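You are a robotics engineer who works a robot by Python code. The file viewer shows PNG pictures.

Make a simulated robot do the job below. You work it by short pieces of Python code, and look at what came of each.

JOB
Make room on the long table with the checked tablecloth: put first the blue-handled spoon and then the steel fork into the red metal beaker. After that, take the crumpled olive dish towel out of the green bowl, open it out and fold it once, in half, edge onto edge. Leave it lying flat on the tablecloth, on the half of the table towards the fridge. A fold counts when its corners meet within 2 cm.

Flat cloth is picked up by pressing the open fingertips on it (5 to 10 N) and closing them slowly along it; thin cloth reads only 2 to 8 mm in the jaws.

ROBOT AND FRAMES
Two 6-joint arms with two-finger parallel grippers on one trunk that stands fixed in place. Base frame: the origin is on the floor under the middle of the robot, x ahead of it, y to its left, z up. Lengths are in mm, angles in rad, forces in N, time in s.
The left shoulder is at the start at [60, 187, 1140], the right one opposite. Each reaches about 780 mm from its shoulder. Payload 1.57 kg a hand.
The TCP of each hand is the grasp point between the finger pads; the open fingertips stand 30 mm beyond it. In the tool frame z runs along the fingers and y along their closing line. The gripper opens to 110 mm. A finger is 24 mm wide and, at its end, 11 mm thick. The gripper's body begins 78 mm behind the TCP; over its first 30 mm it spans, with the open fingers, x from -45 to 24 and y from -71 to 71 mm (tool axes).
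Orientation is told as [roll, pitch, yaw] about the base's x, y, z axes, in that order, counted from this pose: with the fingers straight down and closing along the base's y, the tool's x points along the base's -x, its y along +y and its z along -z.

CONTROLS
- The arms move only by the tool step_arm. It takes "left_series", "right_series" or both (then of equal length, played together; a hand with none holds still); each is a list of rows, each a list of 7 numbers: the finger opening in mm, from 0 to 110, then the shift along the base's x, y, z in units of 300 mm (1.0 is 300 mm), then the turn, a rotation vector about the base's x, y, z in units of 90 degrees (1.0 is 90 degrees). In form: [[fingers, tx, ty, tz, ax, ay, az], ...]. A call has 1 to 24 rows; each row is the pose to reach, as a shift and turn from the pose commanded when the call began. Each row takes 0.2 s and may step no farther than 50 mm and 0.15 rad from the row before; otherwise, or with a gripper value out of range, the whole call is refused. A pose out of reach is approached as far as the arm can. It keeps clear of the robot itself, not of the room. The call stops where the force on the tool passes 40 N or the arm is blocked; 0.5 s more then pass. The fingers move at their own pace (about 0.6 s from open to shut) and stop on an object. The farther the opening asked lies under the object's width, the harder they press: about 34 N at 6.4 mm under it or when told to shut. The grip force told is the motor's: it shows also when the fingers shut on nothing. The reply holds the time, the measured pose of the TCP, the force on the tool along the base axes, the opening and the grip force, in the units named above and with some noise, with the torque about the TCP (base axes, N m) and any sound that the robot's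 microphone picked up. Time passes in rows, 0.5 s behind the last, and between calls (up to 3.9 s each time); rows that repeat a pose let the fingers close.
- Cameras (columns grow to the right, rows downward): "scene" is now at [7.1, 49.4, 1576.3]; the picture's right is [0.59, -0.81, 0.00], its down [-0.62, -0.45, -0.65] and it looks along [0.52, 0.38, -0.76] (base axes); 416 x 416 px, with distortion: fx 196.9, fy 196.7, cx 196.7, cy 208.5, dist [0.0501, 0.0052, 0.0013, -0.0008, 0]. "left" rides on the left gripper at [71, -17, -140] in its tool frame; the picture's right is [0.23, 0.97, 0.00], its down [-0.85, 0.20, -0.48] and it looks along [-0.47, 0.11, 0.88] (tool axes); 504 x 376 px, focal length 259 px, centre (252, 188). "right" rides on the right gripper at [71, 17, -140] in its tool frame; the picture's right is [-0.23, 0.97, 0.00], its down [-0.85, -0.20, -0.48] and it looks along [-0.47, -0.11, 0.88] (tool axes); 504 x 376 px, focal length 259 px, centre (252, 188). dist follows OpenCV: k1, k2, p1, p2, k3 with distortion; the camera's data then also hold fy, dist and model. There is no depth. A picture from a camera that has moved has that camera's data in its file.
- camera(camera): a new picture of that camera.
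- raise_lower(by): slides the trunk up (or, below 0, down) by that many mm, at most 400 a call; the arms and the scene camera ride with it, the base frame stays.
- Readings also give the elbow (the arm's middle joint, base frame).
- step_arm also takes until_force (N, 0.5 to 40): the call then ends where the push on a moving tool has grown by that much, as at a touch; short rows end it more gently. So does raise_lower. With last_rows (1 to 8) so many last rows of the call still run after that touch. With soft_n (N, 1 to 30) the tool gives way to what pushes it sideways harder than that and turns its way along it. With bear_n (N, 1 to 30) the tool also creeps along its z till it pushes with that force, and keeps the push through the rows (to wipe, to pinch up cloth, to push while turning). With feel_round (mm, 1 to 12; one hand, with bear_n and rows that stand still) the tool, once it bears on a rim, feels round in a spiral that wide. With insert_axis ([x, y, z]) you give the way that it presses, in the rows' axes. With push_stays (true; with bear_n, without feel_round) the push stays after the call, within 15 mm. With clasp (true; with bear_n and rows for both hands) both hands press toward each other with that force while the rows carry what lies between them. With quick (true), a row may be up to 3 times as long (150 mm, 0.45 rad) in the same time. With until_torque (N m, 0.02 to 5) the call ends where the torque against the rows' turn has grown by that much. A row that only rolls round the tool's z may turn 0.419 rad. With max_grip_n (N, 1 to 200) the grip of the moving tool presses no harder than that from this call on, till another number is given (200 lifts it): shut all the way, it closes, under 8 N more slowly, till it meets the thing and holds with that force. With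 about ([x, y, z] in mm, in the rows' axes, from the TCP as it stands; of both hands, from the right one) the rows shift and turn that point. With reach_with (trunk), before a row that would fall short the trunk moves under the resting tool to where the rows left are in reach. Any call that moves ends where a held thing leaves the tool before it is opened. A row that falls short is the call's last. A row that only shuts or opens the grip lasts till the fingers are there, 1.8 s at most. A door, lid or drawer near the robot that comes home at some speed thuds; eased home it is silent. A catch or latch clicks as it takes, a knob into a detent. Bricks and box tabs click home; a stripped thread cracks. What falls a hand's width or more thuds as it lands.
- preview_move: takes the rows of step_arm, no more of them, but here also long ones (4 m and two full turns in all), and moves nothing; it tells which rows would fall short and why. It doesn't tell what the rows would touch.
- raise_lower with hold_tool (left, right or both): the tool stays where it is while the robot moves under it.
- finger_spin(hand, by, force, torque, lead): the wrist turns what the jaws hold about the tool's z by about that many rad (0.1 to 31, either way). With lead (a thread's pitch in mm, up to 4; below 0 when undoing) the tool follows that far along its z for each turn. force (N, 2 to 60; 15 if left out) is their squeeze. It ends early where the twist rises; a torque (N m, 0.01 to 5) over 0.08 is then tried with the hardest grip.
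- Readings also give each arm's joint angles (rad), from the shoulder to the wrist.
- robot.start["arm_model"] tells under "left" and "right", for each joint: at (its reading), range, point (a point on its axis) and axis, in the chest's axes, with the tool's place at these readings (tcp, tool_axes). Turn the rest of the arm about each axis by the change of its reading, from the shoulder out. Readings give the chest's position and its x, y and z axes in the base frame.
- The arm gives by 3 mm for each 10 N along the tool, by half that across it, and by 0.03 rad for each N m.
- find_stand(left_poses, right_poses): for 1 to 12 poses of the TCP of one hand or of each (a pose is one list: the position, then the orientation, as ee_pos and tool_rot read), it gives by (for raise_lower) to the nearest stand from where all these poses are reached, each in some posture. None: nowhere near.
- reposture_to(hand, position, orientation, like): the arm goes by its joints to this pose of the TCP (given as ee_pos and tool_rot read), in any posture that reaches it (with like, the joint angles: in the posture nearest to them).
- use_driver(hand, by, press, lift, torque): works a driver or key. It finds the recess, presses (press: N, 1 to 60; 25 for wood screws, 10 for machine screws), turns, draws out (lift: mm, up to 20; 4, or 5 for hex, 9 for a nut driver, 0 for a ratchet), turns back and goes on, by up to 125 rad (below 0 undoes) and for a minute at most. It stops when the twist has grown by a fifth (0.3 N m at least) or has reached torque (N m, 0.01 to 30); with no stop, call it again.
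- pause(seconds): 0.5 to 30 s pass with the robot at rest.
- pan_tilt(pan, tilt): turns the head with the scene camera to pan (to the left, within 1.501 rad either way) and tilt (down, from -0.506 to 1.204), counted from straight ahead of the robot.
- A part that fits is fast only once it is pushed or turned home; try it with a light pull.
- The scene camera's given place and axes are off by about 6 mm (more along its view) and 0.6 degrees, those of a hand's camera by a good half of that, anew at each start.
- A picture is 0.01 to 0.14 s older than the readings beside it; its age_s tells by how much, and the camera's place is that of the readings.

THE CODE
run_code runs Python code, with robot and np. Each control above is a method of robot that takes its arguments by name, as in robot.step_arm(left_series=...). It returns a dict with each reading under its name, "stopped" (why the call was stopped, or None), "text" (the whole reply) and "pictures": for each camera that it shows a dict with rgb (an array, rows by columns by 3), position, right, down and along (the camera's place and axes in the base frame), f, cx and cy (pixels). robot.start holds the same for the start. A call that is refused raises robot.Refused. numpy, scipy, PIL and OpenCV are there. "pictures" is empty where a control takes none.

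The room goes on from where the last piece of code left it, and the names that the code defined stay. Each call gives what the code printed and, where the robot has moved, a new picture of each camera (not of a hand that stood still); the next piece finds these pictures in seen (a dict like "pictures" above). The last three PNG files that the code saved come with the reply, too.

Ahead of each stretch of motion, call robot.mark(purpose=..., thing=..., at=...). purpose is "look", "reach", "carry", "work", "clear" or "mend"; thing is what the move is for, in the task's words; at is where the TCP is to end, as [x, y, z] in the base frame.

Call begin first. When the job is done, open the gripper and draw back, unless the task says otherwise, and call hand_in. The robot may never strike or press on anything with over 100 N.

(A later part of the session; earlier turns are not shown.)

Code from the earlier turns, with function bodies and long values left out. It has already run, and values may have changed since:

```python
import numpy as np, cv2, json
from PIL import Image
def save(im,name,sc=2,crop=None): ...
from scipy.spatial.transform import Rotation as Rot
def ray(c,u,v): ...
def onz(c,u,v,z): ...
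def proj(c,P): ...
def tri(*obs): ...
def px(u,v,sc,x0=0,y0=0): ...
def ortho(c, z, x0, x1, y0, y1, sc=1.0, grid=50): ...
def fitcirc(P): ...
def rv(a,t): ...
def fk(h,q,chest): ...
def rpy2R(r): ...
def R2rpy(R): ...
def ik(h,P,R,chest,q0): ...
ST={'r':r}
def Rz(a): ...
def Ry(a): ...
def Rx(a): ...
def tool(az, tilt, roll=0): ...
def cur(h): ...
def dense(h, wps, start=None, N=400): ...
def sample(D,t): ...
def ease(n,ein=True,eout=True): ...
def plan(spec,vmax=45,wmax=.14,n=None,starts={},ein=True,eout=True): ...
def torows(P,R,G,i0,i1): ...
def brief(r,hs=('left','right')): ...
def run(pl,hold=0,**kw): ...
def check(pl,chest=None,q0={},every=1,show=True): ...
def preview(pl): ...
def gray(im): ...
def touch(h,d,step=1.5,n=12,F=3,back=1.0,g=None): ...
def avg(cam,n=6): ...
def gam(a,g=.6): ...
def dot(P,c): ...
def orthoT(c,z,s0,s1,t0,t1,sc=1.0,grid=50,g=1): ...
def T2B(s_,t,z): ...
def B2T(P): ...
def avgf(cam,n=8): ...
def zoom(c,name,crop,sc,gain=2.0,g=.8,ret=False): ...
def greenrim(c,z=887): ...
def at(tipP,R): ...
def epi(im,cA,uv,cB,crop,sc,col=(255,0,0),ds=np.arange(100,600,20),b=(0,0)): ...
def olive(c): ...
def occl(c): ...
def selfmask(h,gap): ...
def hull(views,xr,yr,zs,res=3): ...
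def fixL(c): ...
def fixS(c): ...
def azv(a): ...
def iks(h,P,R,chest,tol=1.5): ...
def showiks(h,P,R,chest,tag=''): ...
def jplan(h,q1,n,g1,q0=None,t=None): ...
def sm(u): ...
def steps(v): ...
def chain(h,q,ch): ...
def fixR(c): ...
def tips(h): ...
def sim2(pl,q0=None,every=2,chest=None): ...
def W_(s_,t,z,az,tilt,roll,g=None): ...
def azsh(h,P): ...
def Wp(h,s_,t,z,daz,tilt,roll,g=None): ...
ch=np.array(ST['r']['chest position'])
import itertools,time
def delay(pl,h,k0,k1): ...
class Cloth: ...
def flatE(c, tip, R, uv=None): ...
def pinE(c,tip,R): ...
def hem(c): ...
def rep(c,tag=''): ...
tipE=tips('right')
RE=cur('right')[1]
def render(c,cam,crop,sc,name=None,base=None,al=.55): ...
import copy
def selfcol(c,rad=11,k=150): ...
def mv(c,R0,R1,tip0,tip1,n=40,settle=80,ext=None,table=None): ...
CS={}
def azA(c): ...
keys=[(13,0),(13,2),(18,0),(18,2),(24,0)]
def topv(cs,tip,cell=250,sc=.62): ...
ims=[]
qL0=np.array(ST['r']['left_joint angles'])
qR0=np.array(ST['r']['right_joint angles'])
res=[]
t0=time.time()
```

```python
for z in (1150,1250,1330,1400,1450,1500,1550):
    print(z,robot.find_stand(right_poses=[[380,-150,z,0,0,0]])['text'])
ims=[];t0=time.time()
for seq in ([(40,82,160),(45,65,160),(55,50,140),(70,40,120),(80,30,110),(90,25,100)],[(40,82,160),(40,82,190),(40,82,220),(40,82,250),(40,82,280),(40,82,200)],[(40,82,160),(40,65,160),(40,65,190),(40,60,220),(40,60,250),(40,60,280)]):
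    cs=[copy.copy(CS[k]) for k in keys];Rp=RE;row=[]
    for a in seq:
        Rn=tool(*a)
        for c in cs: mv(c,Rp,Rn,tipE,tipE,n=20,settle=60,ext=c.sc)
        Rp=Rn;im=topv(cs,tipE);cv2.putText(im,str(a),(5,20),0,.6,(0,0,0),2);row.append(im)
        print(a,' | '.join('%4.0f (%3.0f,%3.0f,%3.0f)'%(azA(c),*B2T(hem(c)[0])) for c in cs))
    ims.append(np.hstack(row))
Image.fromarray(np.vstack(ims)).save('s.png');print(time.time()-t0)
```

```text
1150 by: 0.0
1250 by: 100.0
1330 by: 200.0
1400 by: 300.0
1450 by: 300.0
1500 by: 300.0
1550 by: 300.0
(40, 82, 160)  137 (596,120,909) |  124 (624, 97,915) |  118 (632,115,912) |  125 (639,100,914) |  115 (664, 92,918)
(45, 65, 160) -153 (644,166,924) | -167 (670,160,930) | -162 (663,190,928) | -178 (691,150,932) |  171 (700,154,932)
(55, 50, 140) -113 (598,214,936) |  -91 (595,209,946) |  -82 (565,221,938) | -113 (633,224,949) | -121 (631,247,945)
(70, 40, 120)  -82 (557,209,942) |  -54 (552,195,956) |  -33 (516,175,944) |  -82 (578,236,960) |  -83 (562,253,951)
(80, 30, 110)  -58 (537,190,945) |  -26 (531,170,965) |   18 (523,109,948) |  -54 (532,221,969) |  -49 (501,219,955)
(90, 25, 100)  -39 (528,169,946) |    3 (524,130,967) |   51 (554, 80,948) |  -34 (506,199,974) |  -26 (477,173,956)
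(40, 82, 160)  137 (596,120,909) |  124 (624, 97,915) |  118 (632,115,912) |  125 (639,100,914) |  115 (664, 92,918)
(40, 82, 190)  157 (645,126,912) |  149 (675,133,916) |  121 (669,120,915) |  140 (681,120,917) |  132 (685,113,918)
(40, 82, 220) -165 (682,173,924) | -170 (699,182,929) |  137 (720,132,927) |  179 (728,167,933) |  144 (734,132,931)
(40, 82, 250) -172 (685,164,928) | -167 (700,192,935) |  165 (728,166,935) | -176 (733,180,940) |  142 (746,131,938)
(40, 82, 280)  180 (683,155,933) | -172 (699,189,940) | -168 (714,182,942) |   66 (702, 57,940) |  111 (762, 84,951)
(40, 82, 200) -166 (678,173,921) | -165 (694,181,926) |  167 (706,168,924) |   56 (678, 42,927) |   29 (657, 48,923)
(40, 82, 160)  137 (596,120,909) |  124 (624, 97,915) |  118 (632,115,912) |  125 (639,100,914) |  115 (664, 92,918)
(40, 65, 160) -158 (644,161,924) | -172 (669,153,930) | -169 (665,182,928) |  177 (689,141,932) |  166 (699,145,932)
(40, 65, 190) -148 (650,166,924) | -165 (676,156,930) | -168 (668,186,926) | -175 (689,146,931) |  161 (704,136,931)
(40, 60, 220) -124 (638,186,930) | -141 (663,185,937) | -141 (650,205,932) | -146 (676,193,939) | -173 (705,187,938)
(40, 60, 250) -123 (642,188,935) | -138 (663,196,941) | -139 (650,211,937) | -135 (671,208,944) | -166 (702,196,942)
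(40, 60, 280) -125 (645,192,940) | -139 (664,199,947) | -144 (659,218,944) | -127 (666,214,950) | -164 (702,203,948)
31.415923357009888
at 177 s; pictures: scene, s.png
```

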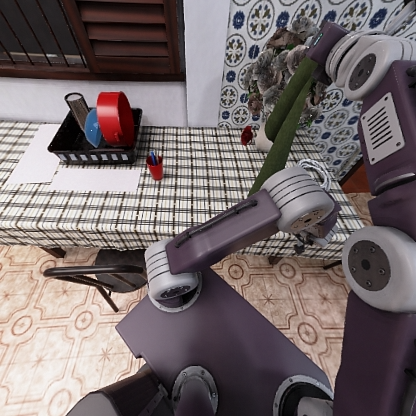

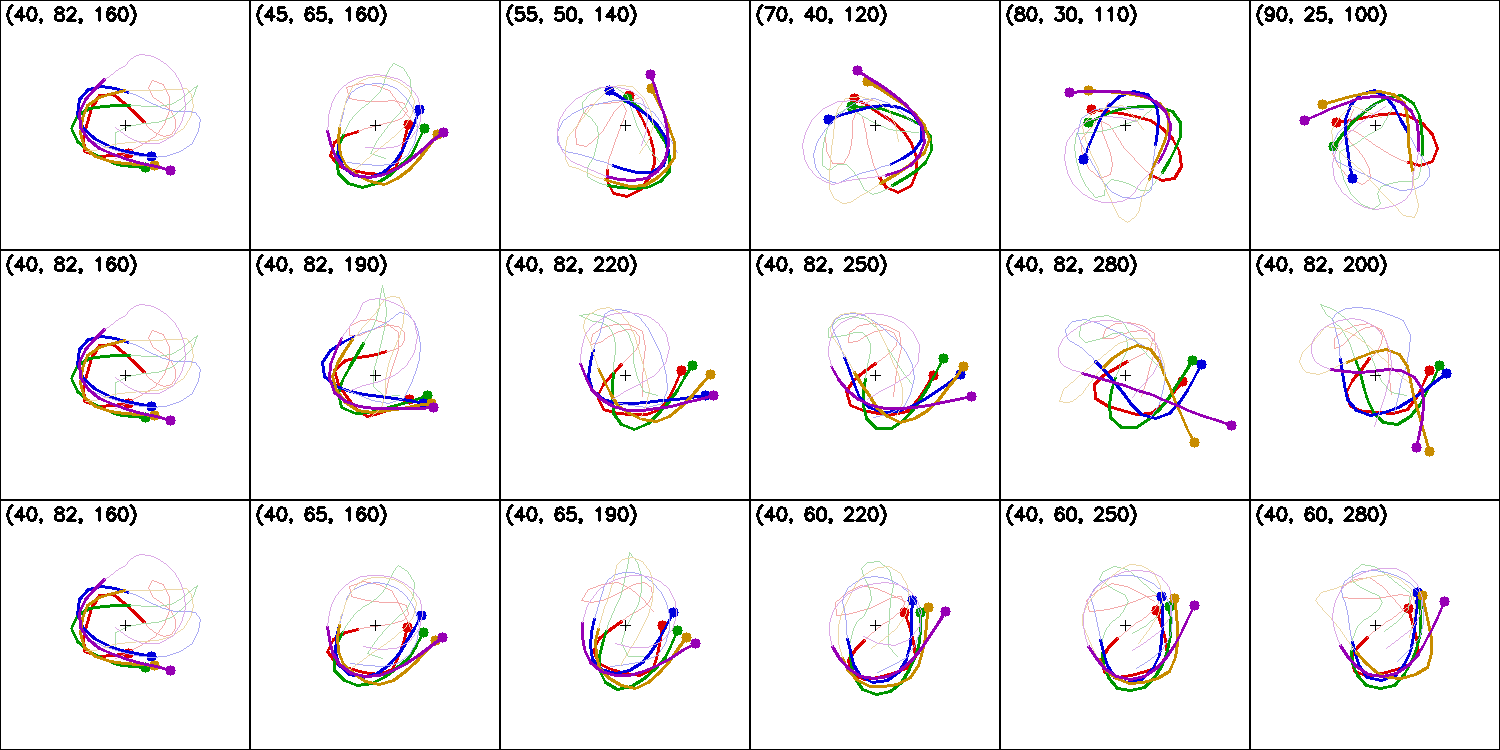

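```python
ch=np.array(ST['r']['chest position'],float);c2=ch+[0,0,290];up=np.array([0,0,290.])
pR,RR_,_=cur('right');pL,RL,_=cur('left')
for E1,o in [((515,60,1420),(72,38,118)),((515,60,1420),(80,30,110)),((540,60,1420),(88,28,100)),((480,40,1420),(80,30,110))]:
    w=W_(*E1,*o);showiks('right',w[0],w[1],c2,(E1,o))
for tp,o in [((440,70,950),(-10,50,0)),((440,70,950),(-35,50,0)),((460,20,950),(20,55,0)),((350,40,960),(0,50,0)),((440,70,950),(-10,62,0))]:
    w=W_(*tp,*o);showiks('left',w[0],w[1],c2,(tp,o))
pb=plan({'right':[W_(570,130,1600,48,62,150,0),W_(535,85,1480,62,46,130,0),W_(515,60,1422,74,36,116,0)]},starts={'right':(pR+up,RR_,0)},n=20)
pa=plan({'left':[W_(520,0,935,35,45,-6,70),W_(410,10,950,12,48,0,66),W_(350,50,960,-5,50,0,66)]},starts={'left':(pL,RL,76)},n=20)
qL1,e=ik('left',pL,RL,c2,qL0);print('left after hold',qL1.round(2),e)
q=sim2({**pa,**pb},q0={'left':qL1,'right':qR0},every=2,chest=c2)
```

```text
((515, 60, 1420), (72, 38, 118)) [[-0.63, 0.62, 1.11, 0.48, 0.9, -2.89], [-0.63, 0.62, 1.12, -2.66, -0.9, 0.25]]
((515, 60, 1420), (80, 30, 110)) [[-0.64, 0.87, 0.56, 0.36, 1.33, -2.7]]
((540, 60, 1420), (88, 28, 100)) []
((480, 40, 1420), (80, 30, 110)) [[-0.71, 0.71, 0.86, 0.35, 1.17, -2.68]]
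((440, 70, 950), (-10, 50, 0)) [[0.73, 1.66, 1.85, 2.41, 1.13, 2.82]]
((440, 70, 950), (-35, 50, 0)) [[0.86, 1.64, 1.54, -1.44, -0.88, -0.05]]
((460, 20, 950), (20, 55, 0)) [[-0.09, 1.83, 1.98, -2.79, 1.58, -2.87]]
((350, 40, 960), (0, 50, 0)) [[1.1, 1.67, 2.01, 2.31, 1.19, 2.63]]
((440, 70, 950), (-10, 62, 0)) [[0.85, 1.83, 1.69, 2.24, 1.3, 2.8]]
left after hold [-0.54  1.81  0.    0.93  1.91 -0.79 -0.79] 9.78697646503326e-10
0 L [618.  23. 909.] [-0.54  1.81  0.93  1.91 -0.79 -0.79] 0 | R [ 590.  166. 1706.] [-0.66  0.61  0.69  0.07  0.42 -2.86] 0 | sep 810 gap 295
2 L [601.  16. 915.] [-0.54  1.73  1.17  1.69 -0.74 -0.55] 0 | R [ 588.  161. 1691.] [-0.66  0.59  0.73  0.12  0.46 -2.88] 0 | sep 790 gap 289
4 L [569.   7. 924.] [-0.53  1.65  1.49  1.3  -0.76 -0.15] 0 | R [ 583.  151. 1661.] [-0.64  0.57  0.78  0.19  0.53 -2.92] 0 | sep 751 gap 285
6 L [536.   2. 932.] [-0.49  1.63  1.72  0.98 -0.88  0.14] 0 | R [ 577.  140. 1630.] [-0.63  0.55  0.83  0.25  0.61 -2.94] 0 | sep 713 gap 290
8 L [507.  -1. 936.] [-0.42  1.61  1.88  0.79 -0.96  0.23] 14 | R [ 569.  129. 1598.] [-0.63  0.55  0.87  0.3   0.68 -2.95] 0 | sep 678 gap 301
9 L [493.  -2. 937.] [-0.37  1.59  1.93  0.72 -0.96  0.22] 28 | R [ 565.  123. 1581.] [-0.63  0.54  0.91  0.32  0.7  -2.95] 0 | sep 660 gap 308
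10 L [479.  -0. 938.] [-0.29  1.57  1.98  0.63 -0.96  0.2 ] 42 | R [ 560.  117. 1564.] [-0.62  0.54  0.94  0.35  0.72 -2.95] 0 | sep 642 gap 281
11 L [464.   5. 939.] [-0.17  1.54  2.03  0.5  -0.96  0.15] 55 | R [ 555.  111. 1546.] [-0.62  0.54  0.98  0.37  0.73 -2.94] 0 | sep 623 gap 248
12 L [446.  15. 940.] [ 0.03  1.51  2.08  0.27 -0.96  0.07] 66 | R [ 550.  104. 1528.] [-0.62  0.54  1.02  0.4   0.75 -2.94] 0 | sep 603 gap 220
13 L [423.  26. 942.] [ 0.37  1.49  2.1  -0.13 -0.96 -0.05] 70 | R [ 545.   97. 1510.] [-0.62  0.54  1.05  0.42  0.76 -2.94] 0 | sep 586 gap 243
14 L [400.  31. 944.] [ 0.66  1.51  2.07 -0.47 -0.96 -0.16] 66 | R [ 539.   90. 1494.] [-0.62  0.55  1.08  0.44  0.78 -2.94] 0 | sep 570 gap 300
15 L [384.  33. 947.] [ 0.82  1.54  2.04 -0.66 -0.96 -0.23] 58 | R [ 534.   84. 1478.] [-0.62  0.56  1.09  0.46  0.81 -2.93] 0 | sep 554 gap 337
16 L [372.  36. 950.] [ 0.93  1.56  2.01 -0.78 -0.96 -0.29] 49 | R [ 530.   78. 1463.] [-0.62  0.58  1.08  0.46  0.85 -2.91] 0 | sep 539 gap 348
17 L [362.  40. 953.] [ 1.01  1.57  1.98 -0.88 -0.96 -0.32] 39 | R [ 525.   72. 1449.] [-0.62  0.61  1.06  0.45  0.9  -2.89] 0 | sep 524 gap 346
18 L [353.  45. 955.] [ 1.07  1.58  1.95 -0.95 -0.96 -0.35] 29 | R [ 520.   66. 1435.] [-0.63  0.63  1.03  0.45  0.95 -2.86] 0 | sep 509 gap 344
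19 L [348.  49. 957.] [ 1.11  1.58  1.92 -1.   -0.96 -0.36] 22 | R [ 517.   62. 1426.] [-0.63  0.65  1.01  0.44  0.98 -2.85] 0 | sep 499 gap 342
20 L [345.  51. 958.] [ 1.12  1.59  1.91 -1.03 -0.96 -0.36] 18 | R [ 515.   60. 1422.] [-0.63  0.67  1.    0.44  1.   -2.84] 0 | sep 494 gap 341
at 177 s; pictures: none, as the robot has not moved
```

```python
t0=time.time()
for dz in (220,290):
  c_=ch+[0,0,dz]
  for ex,ey in [(520,150),(560,120),(560,60),(600,40),(600,-20),(620,260),(560,200)]:
    E1=np.array([ex,ey,1415.]);o=[]
    for ro in ((65,45,125),(75,36,115)):
        Rr_=tool(*ro);qr,er=ik('right',at(E1,Rr_),Rr_,c_,[-.6,.7,0,.8,.4,1,-2.8]);o.append('%.0f J4 %.2f'%(er,qr[3]))
    A1=E1+T2B(-75,20,-465)-T2B(0,0,0);oo=[]
    for az in (-45,-20,5):
        best=0
        for lt in (40,45,50,55,60,65):
            Rl=tool(az,lt,0);ql,el=ik('left',at(A1+15*Rl[:,2],Rl),Rl,c_,[.2,1.5,0,1.8,-.5*(az<-10),-.7,0])
            if el<1: best=lt
            else: break
        oo.append(best)
    print(dz,(ex,ey),B2T(E1)[:2].round(),o,'left max tilt',oo)
print(time.time()-t0)
```

```text
220 (520, 150) [610.  42.] ['14 J4 1.11', '0 J4 0.58'] left max tilt [55, 45, 40]
220 (560, 120) [659.  53.] ['18 J4 0.76', '10 J4 0.25'] left max tilt [55, 45, 45]
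220 (560, 60) [705.  14.] ['29 J4 0.03', '1 J4 0.25'] left max tilt [55, 45, 45]
220 (600, 40) [746.  32.] ['11 J4 0.03', '22 J4 0.17'] left max tilt [55, 50, 50]
220 (600, -20) [792.  -7.] ['25 J4 0.03', '24 J4 0.03'] left max tilt [55, 50, 55]
220 (620, 260) [591. 189.] ['42 J4 0.25', '74 J4 0.25'] left max tilt [45, 60, 55]
220 (560, 200) [598. 105.] ['0 J4 0.63', '27 J4 0.25'] left max tilt [55, 50, 45]
290 (520, 150) [610.  42.] ['30 J4 1.30', '7 J4 0.96'] left max tilt [55, 45, 40]
290 (560, 120) [659.  53.] ['36 J4 1.03', '7 J4 0.55'] left max tilt [55, 50, 45]
290 (560, 60) [705.  14.] ['54 J4 1.10', '17 J4 0.03'] left max tilt [55, 45, 45]
290 (600, 40) [746.  32.] ['33 J4 0.03', '8 J4 0.03'] left max tilt [60, 55, 55]
290 (600, -20) [792.  -7.] ['46 J4 0.03', '23 J4 0.03'] left max tilt [60, 55, 55]
290 (620, 260) [591. 189.] ['25 J4 0.25', '58 J4 0.25'] left max tilt [0, 65, 60]
290 (560, 200) [598. 105.] ['12 J4 0.90', '8 J4 0.25'] left max tilt [55, 55, 45]
8.70975637435913
at 177 s; pictures: none, as the robot has not moved
```

```python
OFF=Rot.from_rotvec([0,1,0]).as_matrix()
def offR(R,deg=17):
    # clamp turned in its own plane
    a=R@Rot.from_rotvec([0,np.radians(deg),0]).as_matrix();return a
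print((offR(RE)[:,2]).round(2),RE[:,2].round(2))
sg=1 if offR(RE)[2,2]<RE[2,2] else -1
CS2=[]
for k in keys:
    c=copy.copy(CS[k]);mv(c,RE,offR(RE,sg*17),tipE,tipE,n=20,settle=80,ext=c.sc);CS2.append(c);rep(c,k)
ims=[];cs=[copy.copy(c) for c in CS2];Rp=RE
for a in [(40,82,160),(48,62,145),(58,50,128),(64,42,116),(70,35,110),(75,28,106)]:
    Rn=tool(*a)
    for c in cs: mv(c,offR(Rp,sg*17),offR(Rn,sg*17),tipE,tipE,n=20,settle=60,ext=c.sc)
    Rp=Rn;im=topv(cs,tipE);cv2.putText(im,str(a),(5,20),0,.6,(0,0,0),2);ims.append(im)
    print(a,' | '.join('%4.0f (%3.0f,%3.0f,%3.0f)'%(azA(c),*(B2T(hem(c)[0])-B2T(tipE))) for c in cs))
Image.fromarray(np.hstack(ims)).save('s.png')
pb=plan({'right':[W_(585,140,1590,47,63,146,0),W_(572,112,1480,57,50,127,0),W_(566,98,1420,63,42,116,0)]},starts={'right':(pR+up,RR_,0)},n=20)
pa=plan({'left':[W_(540,10,935,40,40,-6,70),W_(440,45,950,16,38,0,66),W_(385,90,955,-6,44,0,66)]},starts={'left':(pL,RL,76)},n=20)
q=sim2({**pa,**pb},q0={'left':qL1,'right':qR0},every=2,chest=c2)
```

```text
[0.82 0.55 0.14] [ 0.76  0.63 -0.14]
(13, 0) A [645. 161. 923.] az -158 -158 mid [597.  85. 910.] C [567. 159. 853.] D [ 655.  168. 1207.] v 3
(13, 2) A [671. 158. 929.] az -169 -170 mid [611.  86. 911.] C [539. 153. 852.] D [ 607.  113. 1214.] v 1
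(18, 0) A [656. 193. 926.] az -160 -160 mid [617. 106. 909.] C [531. 162. 853.] D [ 584.   87. 1209.] v 6
(18, 2) A [688. 146. 931.] az -180 180 mid [622.  78. 912.] C [535. 167. 853.] D [ 564.   90. 1225.] v 16
(24, 0) A [701. 150. 931.] az 168 168 mid [624.  95. 910.] C [513. 161. 855.] D [ 575.  131. 1199.] v 0
(40, 82, 160) -158 ( 55, -5,-493) | -169 ( 81, -7,-487) | -160 ( 66, 27,-490) | -179 ( 99,-17,-485) |  167 (111,-17,-485)
(48, 62, 145) -107 (  1, 50,-479) |  -79 ( -6, 40,-469) |  -70 (-37, 46,-477) | -105 ( 32, 65,-465) | -112 ( 27, 87,-470)
(58, 50, 128)  -69 (-40, 35,-474) |  -41 (-48, 19,-460) |  -29 (-76,  6,-471) |  -75 (-22, 68,-456) |  -71 (-47, 76,-465)
(64, 42, 116)  -46 (-56, 14,-471) |  -20 (-61, -2,-454) |    1 (-79,-34,-467) |  -54 (-53, 53,-451) |  -49 (-82, 52,-461)
(70, 35, 110)  -57 (-56, 28,-469) |   -0 (-60,-24,-450) |   31 (-58,-69,-465) |  -37 (-74, 36,-446) |  -25 (-105, 12,-459)
(75, 28, 106)  -52 (-66, 28,-466) |   21 (-52,-45,-447) |   59 (-24,-85,-465) |  -18 (-91,  8,-442) |    1 (-105,-38,-459)
0 L [618.  23. 909.] [-0.54  1.81  0.93  1.91 -0.79 -0.79] 0 | R [ 590.  166. 1706.] [-0.66  0.61  0.69  0.07  0.42 -2.86] 0 | sep 810 gap 295
2 L [601.  17. 916.] [-0.53  1.71  1.18  1.69 -0.72 -0.55] 0 | R [ 590.  163. 1691.] [-0.65  0.59  0.73  0.11  0.44 -2.87] 0 | sep 788 gap 288
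4 L [567.  10. 928.] [-0.49  1.61  1.52  1.29 -0.71 -0.16] 0 | R [ 590.  156. 1661.] [-0.64  0.58  0.79  0.19  0.49 -2.89] 0 | sep 748 gap 284
6 L [535.  11. 936.] [-0.41  1.56  1.76  0.92 -0.79  0.12] 0 | R [ 588.  149. 1630.] [-0.62  0.57  0.84  0.26  0.55 -2.91] 0 | sep 710 gap 295
8 L [501.  19. 942.] [-0.25  1.55  1.94  0.58 -0.95  0.24] 0 | R [ 586.  142. 1599.] [-0.61  0.57  0.87  0.32  0.61 -2.92] 0 | sep 673 gap 303
9 L [485.  26. 944.] [-0.14  1.53  1.99  0.46 -0.96  0.19] 9 | R [ 584.  138. 1583.] [-0.6   0.57  0.9   0.35  0.63 -2.92] 0 | sep 656 gap 281
10 L [469.  34. 946.] [-0.01  1.5   2.02  0.32 -0.96  0.14] 16 | R [ 583.  134. 1567.] [-0.59  0.57  0.93  0.37  0.64 -2.91] 0 | sep 639 gap 263
11 L [454.  43. 947.] [ 0.13  1.49  2.05  0.16 -0.96  0.07] 20 | R [ 581.  130. 1551.] [-0.59  0.57  0.96  0.39  0.66 -2.91] 0 | sep 623 gap 254
12 L [442.  51. 948.] [ 0.26  1.48  2.05  0.01 -0.96  0.01] 20 | R [ 579.  126. 1534.] [-0.58  0.58  0.99  0.42  0.67 -2.91] 0 | sep 606 gap 258
13 L [431.  59. 949.] [ 0.38  1.48  2.04 -0.12 -0.96 -0.06] 21 | R [ 577.  122. 1518.] [-0.58  0.58  1.01  0.45  0.68 -2.9 ] 0 | sep 590 gap 269
14 L [421.  66. 950.] [ 0.48  1.49  2.02 -0.25 -0.96 -0.11] 20 | R [ 575.  117. 1501.] [-0.57  0.59  1.03  0.47  0.7  -2.9 ] 0 | sep 574 gap 285
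15 L [412.  72. 951.] [ 0.58  1.5   2.   -0.38 -0.96 -0.16] 17 | R [ 573.  113. 1485.] [-0.57  0.6   1.05  0.5   0.72 -2.9 ] 0 | sep 559 gap 303
16 L [403.  78. 952.] [ 0.66  1.51  1.97 -0.49 -0.96 -0.21] 14 | R [ 571.  109. 1469.] [-0.56  0.62  1.05  0.5   0.74 -2.88] 0 | sep 544 gap 320
17 L [396.  82. 953.] [ 0.74  1.52  1.95 -0.58 -0.96 -0.24] 9 | R [ 569.  105. 1453.] [-0.56  0.64  1.05  0.5   0.77 -2.85] 0 | sep 529 gap 335
18 L [390.  86. 954.] [ 0.8   1.54  1.91 -0.68 -0.96 -0.27] 4 | R [ 568.  102. 1437.] [-0.56  0.67  1.04  0.49  0.79 -2.82] 0 | sep 514 gap 348
20 L [385.  90. 955.] [ 0.85  1.55  1.87 -0.77 -0.95 -0.29] 0 | R [ 566.   98. 1420.] [-0.56  0.7   1.03  0.49  0.82 -2.79] 0 | sep 499 gap 346
at 177 s; pictures: s.png
```

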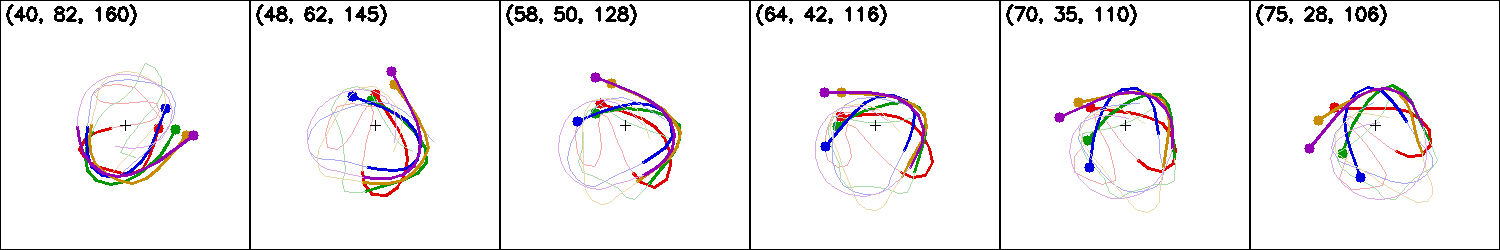

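```python
from scipy.spatial.transform import Slerp
def attach(c,ii,tip,R): return (np.array(ii),(c.x[np.array(ii)]-tip)@R)
def play(c,pe,pa_,wE,wA,n=30,settle=40,table=None,damp=6,ext='self'):
    # wE,wA: lists of (tip,R)
    K=len(wE);sl=[Slerp(range(K),Rot.from_matrix([w[1] for w in ww])) for ww in (wE,wA)]
    for i in range(n*(K-1)+settle):
        f=min(K-1,(i+1)/n);k=min(int(f),K-2);u=f-k;pins=[]
        for (ii,loc),ww,s_ in zip((pe,pa_),(wE,wA),sl):
            pins.append((ii,ww[k][0]*(1-u)+ww[k+1][0]*u+loc@s_(f).as_matrix().T))
        c.step(pins,its=2,damp=damp,ext=c.sc if ext=='self' else ext,table=table)
def vcam(pos,look,f=500,w=400):
    al=(look-pos)/np.linalg.norm(look-pos);ri=np.cross(al,[0,0,1.]);ri/=np.linalg.norm(ri)
    return dict(position=pos,right=ri,down=np.cross(al,ri),along=al,f=f,fy=f,cx=w/2,cy=w/2)
ims=[];ST2=[]
for c0 in cs[1:]:
    c=copy.copy(c0);c.x=c.x+T2B(566,98,1420)-tipE;tE=T2B(566,98,1420);RE1=tool(75,28,106)
    az=azA(c);RA=tool(az,48,0);h=hem(c);tA=h[1]+[0,0,5]
    pe=attach(c,pinE(c,tE,RE1)[0],tE,RE1);pa_=attach(c,[c.I(c.nx-1,0),c.I(c.nx-2,0),c.I(c.nx-1,1),c.I(c.nx-2,1)],tA,RA)
    wE=[(tE,RE1),(T2B(575,110,1420),tool(60,35,100)),(T2B(590,120,1400),tool(40,35,95)),(T2B(600,120,1380),tool(25,30,90))]
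    wA=[(tA,RA),(T2B(310,120,1050),tool(az*.6+10,48,-25)),(T2B(170,120,1200),tool(30,40,-65)),(T2B(112,120,1380),tool(60,25,-90))]
    play(c,pe,pa_,wE,wA,n=30,settle=60);ST2.append((c,pe,pa_,wE[-1],wA[-1]))
    ims.append(render(c,vcam(T2B(350,-800,1500),T2B(350,120,1250),f=520),(0,0,400,400),1,base=np.full((400,400,3),255,np.uint8),al=1));print(az)
Image.fromarray(np.hstack(ims)).save('s.png')
```

```text
21.159697956555707
58.934815322508136
-18.175467718100034
0.5428633326025851
at 177 s; pictures: s.png
```

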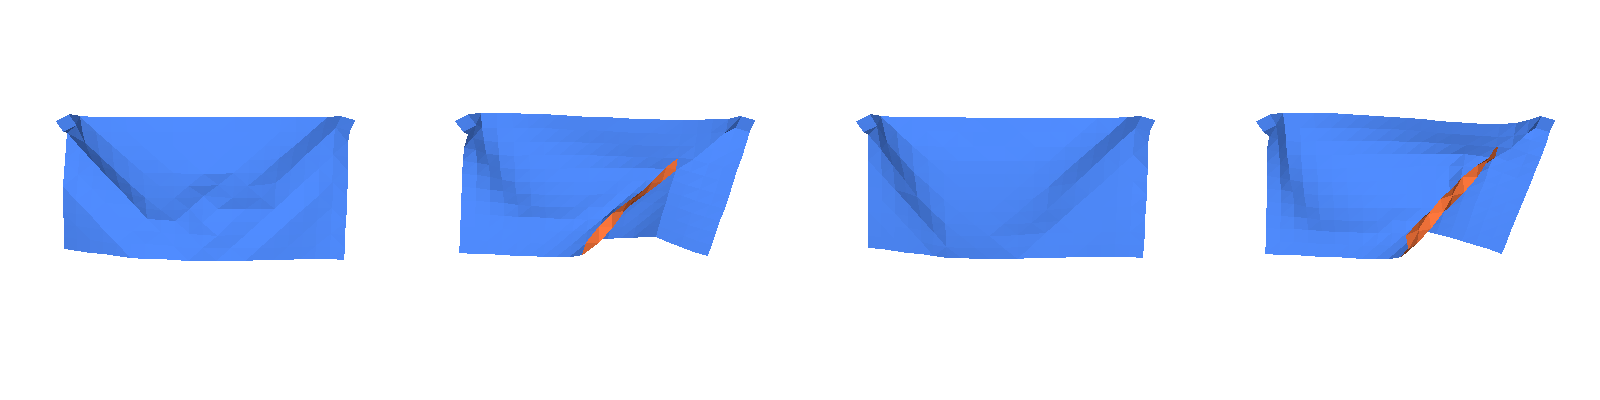

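```python
robot.mark(purpose='work',thing='olive dish towel: turn its free corner toward the left hand',at=list(map(float,pR+[0,0,280])))
r=robot.raise_lower(by=280,hold_tool='left');ST['r']=r;brief(r);print(r['text'][:300])
ch=np.array(r['chest position'],float)
pb=plan({'right':[W_(585,140,1590,47,63,146,0),W_(572,112,1480,58,48,125,0),W_(566,98,1420,65,39,113,0)]},n=22)
pa=plan({'left':[W_(540,16,935,40,38,-6,70),W_(440,58,950,14,34,0,66),W_(385,95,955,-8,42,0,66)]},n=18)
pl={'left':delay(pa,'left',0,4),'right':pb['right']}
q=sim2(pl,every=3);preview(pl)
```

```text
t 181.7 stopped: None
  left [498.5, 115.7, 930.8] [0.184, -0.718, 0.666] F [-0.1, 0.1, 0.8] gap 76.0 grip 0.0 q [-0.539, 1.754, 0.0, 1.016, 1.88, -0.778, -0.749]
  right [579.8, 226.2, 1701.5] [-1.176, 1.191, 2.632] F [0.7, -1.0, -0.3] gap 1.9 grip 34.0 q [-0.663, 0.595, 0.0, 0.709, 0.072, 0.41, -2.859]
   chest position: [2.4, 0.9, 1420.1]
time: 181.7
left_ee_pos: [498.5, 115.7, 930.8]
left_tool_rot: [0.184, -0.718, 0.666]
left_wrist_force: [-0.1, 0.1, 0.8]
left_torque: [-0.04, -0.02, 0.02]
left_finger_gap: 76.0
left_finger_force: 0.0
left_joint angles: [-0.539, 1.754, 0.0, 1.016, 1.88, -0.778, -0.749]
left_elbow: [295.0, 45.1, 1336.4
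0 L [618.  23. 909.] [-0.54  1.77  1.    1.88 -0.78 -0.76] 0 | R [ 591.  166. 1697.] [-0.66  0.61  0.69  0.07  0.42 -2.86] 0 | sep 802 gap 290
3 L [577.  15. 924.] [-0.49  1.59  1.48  1.39 -0.68 -0.27] 0 | R [ 590.  160. 1670.] [-0.65  0.58  0.75  0.14  0.47 -2.88] 0 | sep 760 gap 281
6 L [522.  21. 939.] [-0.3   1.5   1.87  0.74 -0.8   0.16] 0 | R [ 588.  150. 1630.] [-0.63  0.57  0.8   0.24  0.57 -2.89] 0 | sep 706 gap 303
9 L [467.  45. 947.] [ 0.07  1.46  2.05  0.22 -0.96  0.1 ] 3 | R [ 585.  140. 1589.] [-0.6   0.58  0.83  0.32  0.67 -2.9 ] 0 | sep 659 gap 277
10 L [451.  53. 949.] [ 0.2   1.45  2.07  0.07 -0.96  0.03] 4 | R [ 584.  136. 1575.] [-0.6   0.58  0.85  0.33  0.69 -2.88] 0 | sep 645 gap 276
12 L [427.  68. 951.] [ 0.43  1.45  2.06 -0.19 -0.96 -0.11] 4 | R [ 581.  129. 1547.] [-0.59  0.59  0.88  0.36  0.73 -2.86] 0 | sep 619 gap 296
13 L [416.  74. 952.] [ 0.54  1.46  2.04 -0.31 -0.96 -0.17] 4 | R [ 579.  125. 1533.] [-0.58  0.6   0.89  0.38  0.75 -2.84] 0 | sep 606 gap 313
15 L [398.  85. 954.] [ 0.71  1.48  1.98 -0.55 -0.95 -0.25] 0 | R [ 575.  118. 1505.] [-0.57  0.62  0.91  0.41  0.8  -2.82] 0 | sep 580 gap 347
18 L [385.  95. 955.] [ 0.84  1.49  1.89 -0.81 -0.88 -0.26] 0 | R [ 570.  108. 1463.] [-0.56  0.68  0.9   0.44  0.88 -2.76] 0 | sep 541 gap 347
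21 L [385.  95. 955.] [ 0.84  1.49  1.89 -0.81 -0.88 -0.26] 0 | R [ 566.   99. 1425.] [-0.56  0.75  0.84  0.42  0.98 -2.68] 0 | sep 504 gap 342
22 L [385.  95. 955.] [ 0.84  1.49  1.89 -0.81 -0.88 -0.26] 0 | R [ 566.   98. 1420.] [-0.56  0.76  0.83  0.42  1.   -2.67] 0 | sep 499 gap 342
left hand would fall short: row 10, 12, 13 (row 10: joint 5 at its end (1 is at the shoulder); short by 20.0 mm and 0.07 rad; another posture of the arm reaches the last pose; with reach_with the robot looks for a place from which the rows are in reach)
at 182 s; pictures: scene, right
```

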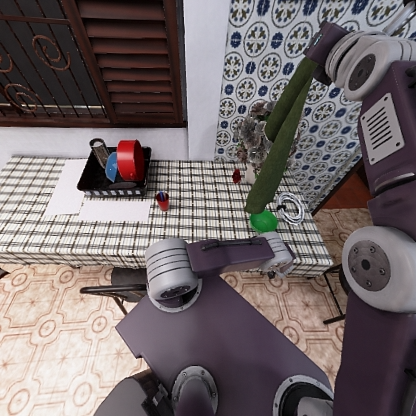

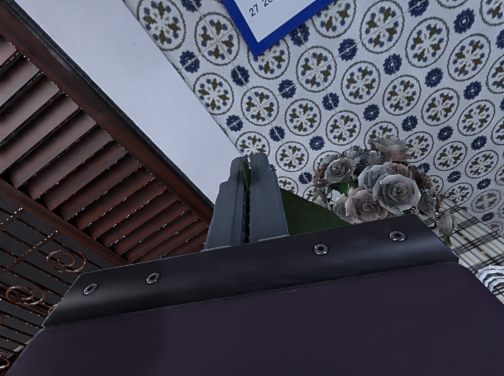

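```python
S3=avgf('scene',8);zoom(S3,'s0.png',(225,45,335,225),5,gain=2.2)
pa=plan({'left':[W_(545,22,935,40,36,-6,70),W_(445,72,950,14,31,0,66),W_(385,100,955,-8,41,0,66)]},n=18)
pl={'left':delay(pa,'left',0,4),'right':pb['right']}
txt=robot.preview_move(**{h+'_series':torows(*v,0,22) for h,v in pl.items()})['text'];print(txt)
if 'every row' in txt:
    robot.mark(purpose='work',thing='olive dish towel: turn its free corner toward the left hand',at=list(map(float,pl['right'][0][-1])))
    r=run(pl,hold=2)
    S4=avgf('scene',8); L4=avgf('left',8)
    zoom(S4,'s.png',(200,70,330,260),5,gain=2.0)
    zoom(L4,'l.png',(0,0,504,376),2,gain=2.4)
```

```text
every row is in reach
t 188.0 stopped: None
  left [400.0, 363.4, 979.3] [-0.006, -0.712, -0.137] F [0.8, 0.6, -0.6] gap 67.1 grip 0.0 q [0.826, 1.463, 0.0, 1.892, -0.801, -0.85, -0.232]
  right [524.8, 203.0, 1443.6] [-0.641, 0.251, 3.025] F [0.5, -1.0, 0.3] gap 1.9 grip 34.2 q [-0.557, 0.742, 0.0, 0.86, 0.424, 0.983, -2.688]
   left joints allow a turn about the tool's z of: [2.793, -3.142] | right joints allow a turn about the tool's z of: [5.585, -0.175] | chest position: [2.5, 3.6, 1420.0]
at 188 s; pictures: scene, right, left, s0.png, s.png, l.png
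```

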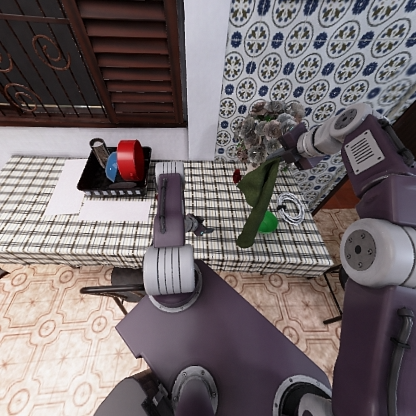

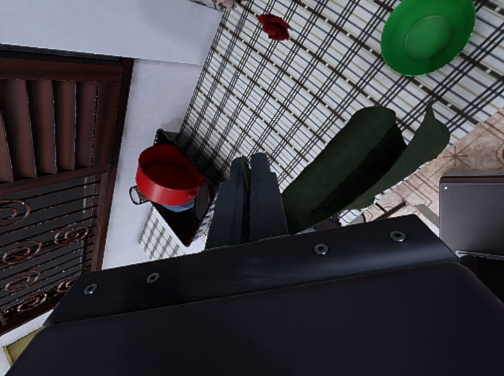

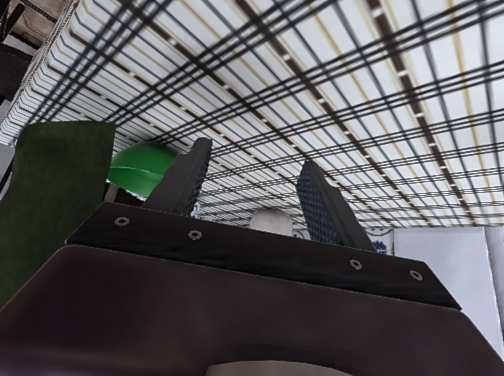

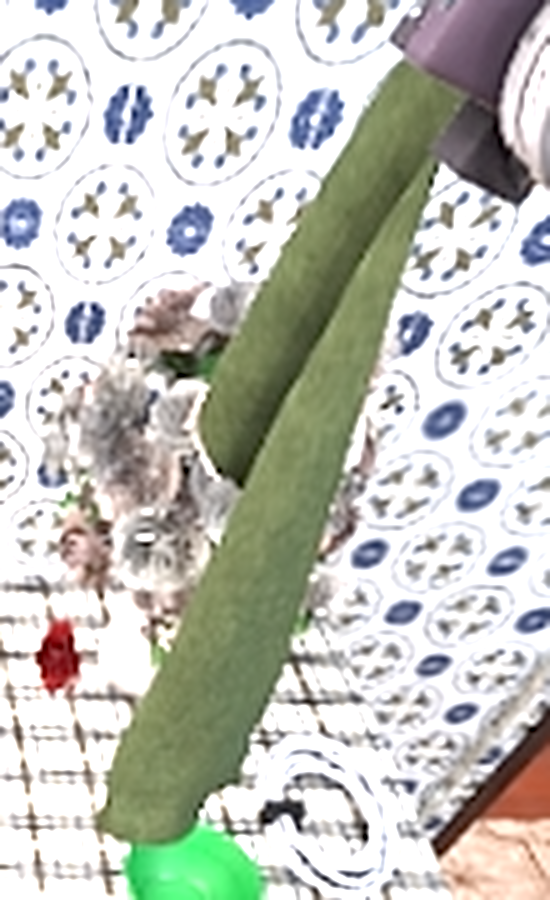

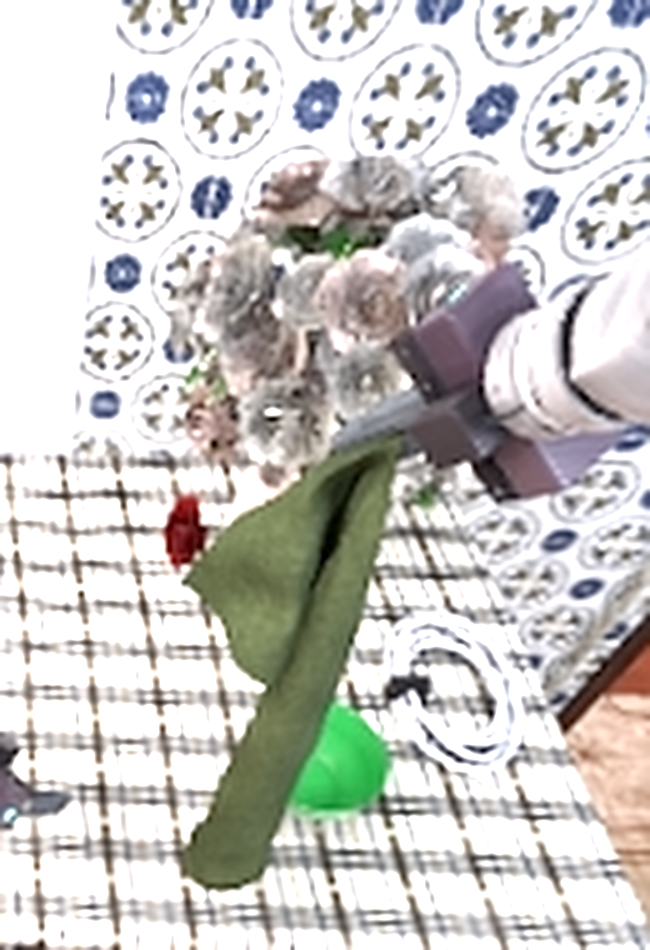

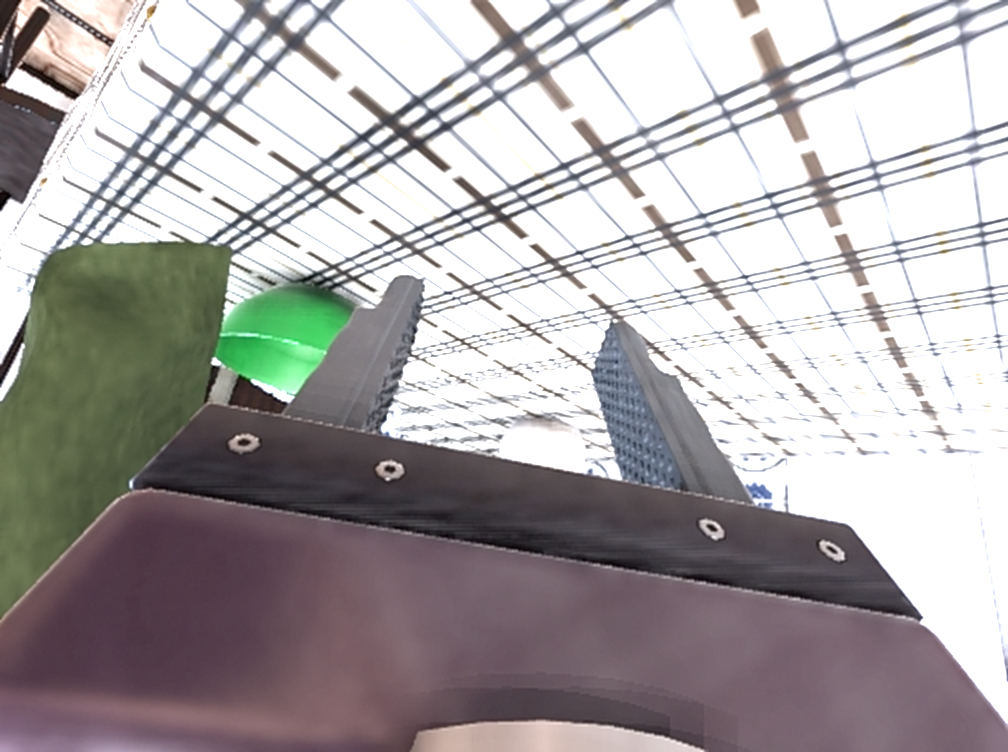

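```python
S4=avgf('scene',12); L4=avgf('left',8);R4=avgf('right',12)
zoom(S4,'s.png',(225,140,305,255),9,gain=2.3)
zoom(R4,'r.png',(220,80,470,250),4.5,gain=4.5)
zoom(L4,'l.png',(0,100,150,320),4.5,gain=3.5)
```

```text
at 188 s; pictures: s.png, r.png, l.png
```

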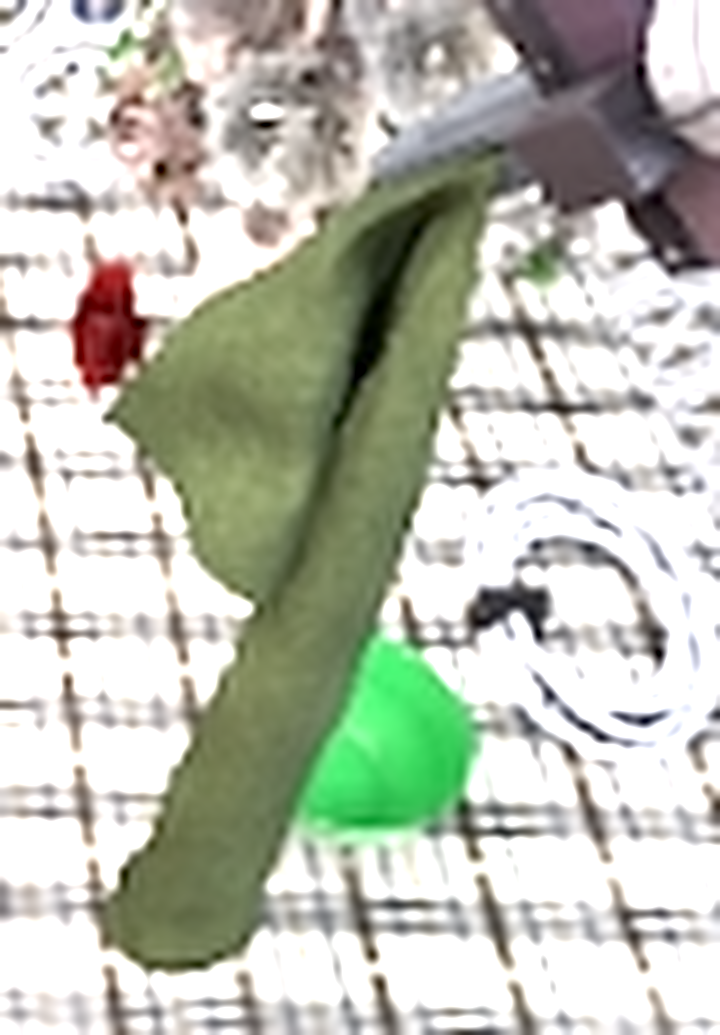

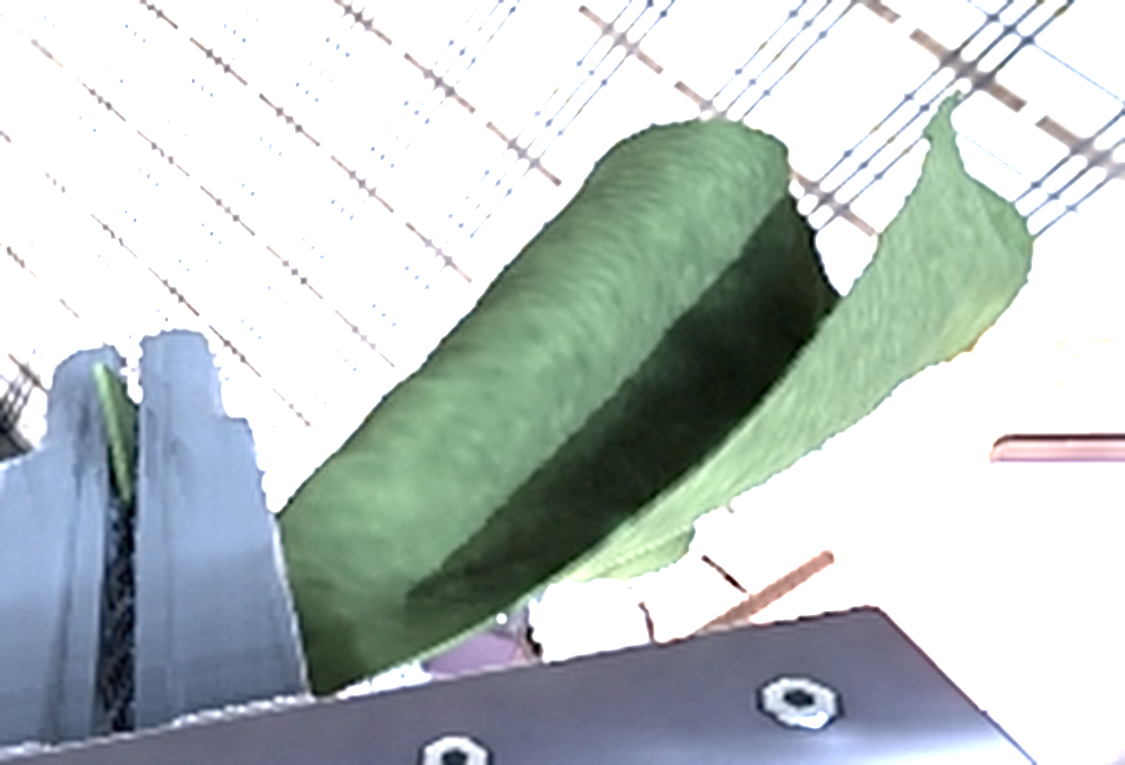

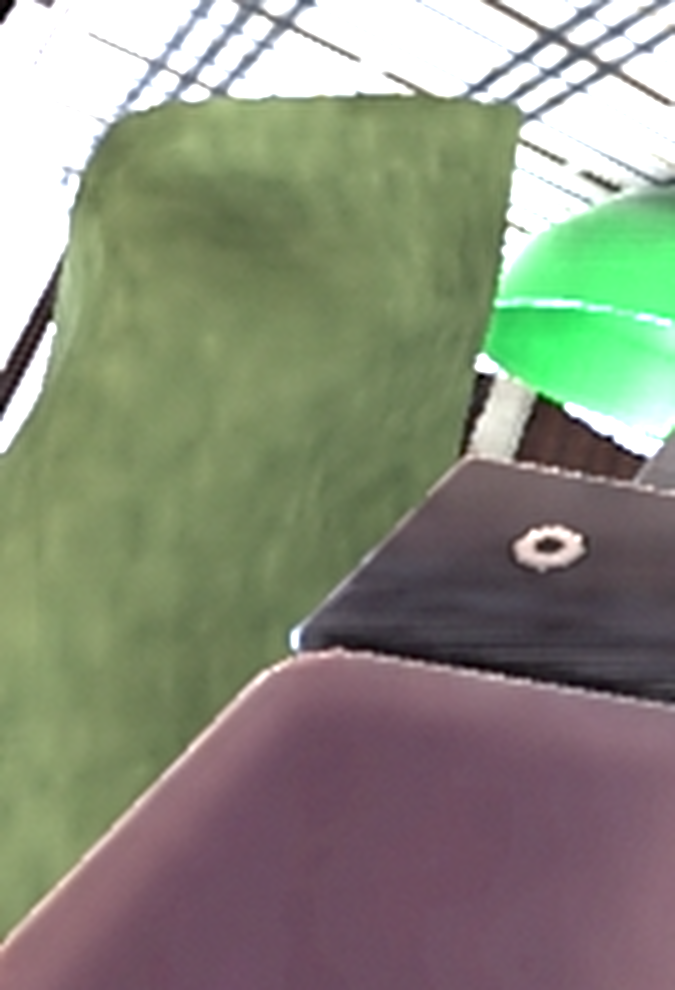

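```python
Sf=fixS(S4);Rf=fixR(R4);Lf=fixL(L4);tE=tips('right')
crop=np.array((225,140,305,255));im=zoom(S4,'',crop,9,gain=2.3,ret=True).copy()
for (u,v),col in [((790,190),(255,0,0)),((720,120),(255,140,0)),((957,95),(0,0,255)),((1030,240),(0,200,255)),((690,550),(255,0,255)),((410,600),(0,0,0))]:
    epi(im,Rf,px(u,v,4.5,220,80),Sf,crop,9,col,ds=np.arange(160,780,20))
    o,d=ray(Rf,*px(u,v,4.5,220,80));print((u,v),[(k,B2T(o+k*d).round().astype(int).tolist(),int(np.linalg.norm(o+k*d-tE))) for k in (200,380,420,500,600,680)])
Image.fromarray(im).save('s.png')
o,d=ray(Sf,*px(105,413,9,225,140));print('scene corner',[(B2T(o+k*d).round().astype(int).tolist(),int(np.linalg.norm(o+k*d-tE))) for k in range(600,1000,40)])
crop=np.array((150,80,470,300));im=zoom(R4,'',crop,3.5,gain=4,ret=True).copy()
epi(im,Sf,px(105,413,9,225,140),Rf,crop,3.5,(255,0,0),ds=np.arange(600,1000,20))
epi(im,Lf,px(520,105,4.5,0,100),Rf,crop,3.5,(0,0,255),ds=np.arange(200,500,20))
Image.fromarray(im).save('r.png');print(B2T(Rf['position']),B2T(Sf['position']),B2T(tE))
```

```text
(790, 190) [(200, [637, 56, 1364], 100), (380, [606, 71, 1188], 237), (420, [599, 74, 1149], 274), (500, [586, 81, 1070], 351), (600, [569, 89, 972], 448), (680, [555, 96, 893], 527)]
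(720, 120) [(200, [638, 70, 1366], 95), (380, [608, 98, 1191], 233), (420, [602, 104, 1152], 271), (500, [588, 117, 1074], 347), (600, [572, 132, 977], 445), (680, [558, 144, 899], 523)]
(957, 95) [(200, [658, 50, 1362], 119), (380, [647, 60, 1182], 254), (420, [644, 62, 1142], 291), (500, [639, 67, 1063], 366), (600, [632, 72, 963], 462), (680, [627, 76, 883], 540)]
(1030, 240) [(200, [651, 29, 1362], 124), (380, [633, 21, 1183], 258), (420, [629, 19, 1143], 294), (500, [621, 15, 1064], 369), (600, [611, 10, 965], 466), (680, [603, 6, 885], 544)]
(690, 550) [(200, [594, 25, 1377], 88), (380, [523, 12, 1212], 228), (420, [508, 9, 1175], 266), (500, [477, 4, 1102], 343), (600, [438, -3, 1010], 441), (680, [407, -9, 936], 520)]
(410, 600) [(200, [560, 47, 1395], 56), (380, [460, 53, 1245], 208), (420, [438, 55, 1212], 247), (500, [394, 58, 1146], 326), (600, [338, 62, 1062], 425), (680, [294, 65, 996], 504)]
scene corner [([447, -22, 1411], 167), ([454, 5, 1382], 149), ([460, 31, 1353], 140), ([467, 58, 1324], 143), ([474, 84, 1294], 156), ([480, 111, 1265], 177), ([487, 137, 1236], 204), ([494, 164, 1207], 235), ([500, 190, 1177], 268), ([507, 217, 1148], 303)]
[ 671.4358   38.9246 1560.8   ] [ 346.8714 -418.6685 1849.8   ] [ 564.91071299   96.73060881 1420.30851472]
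at 188 s; pictures: s.png, r.png
```

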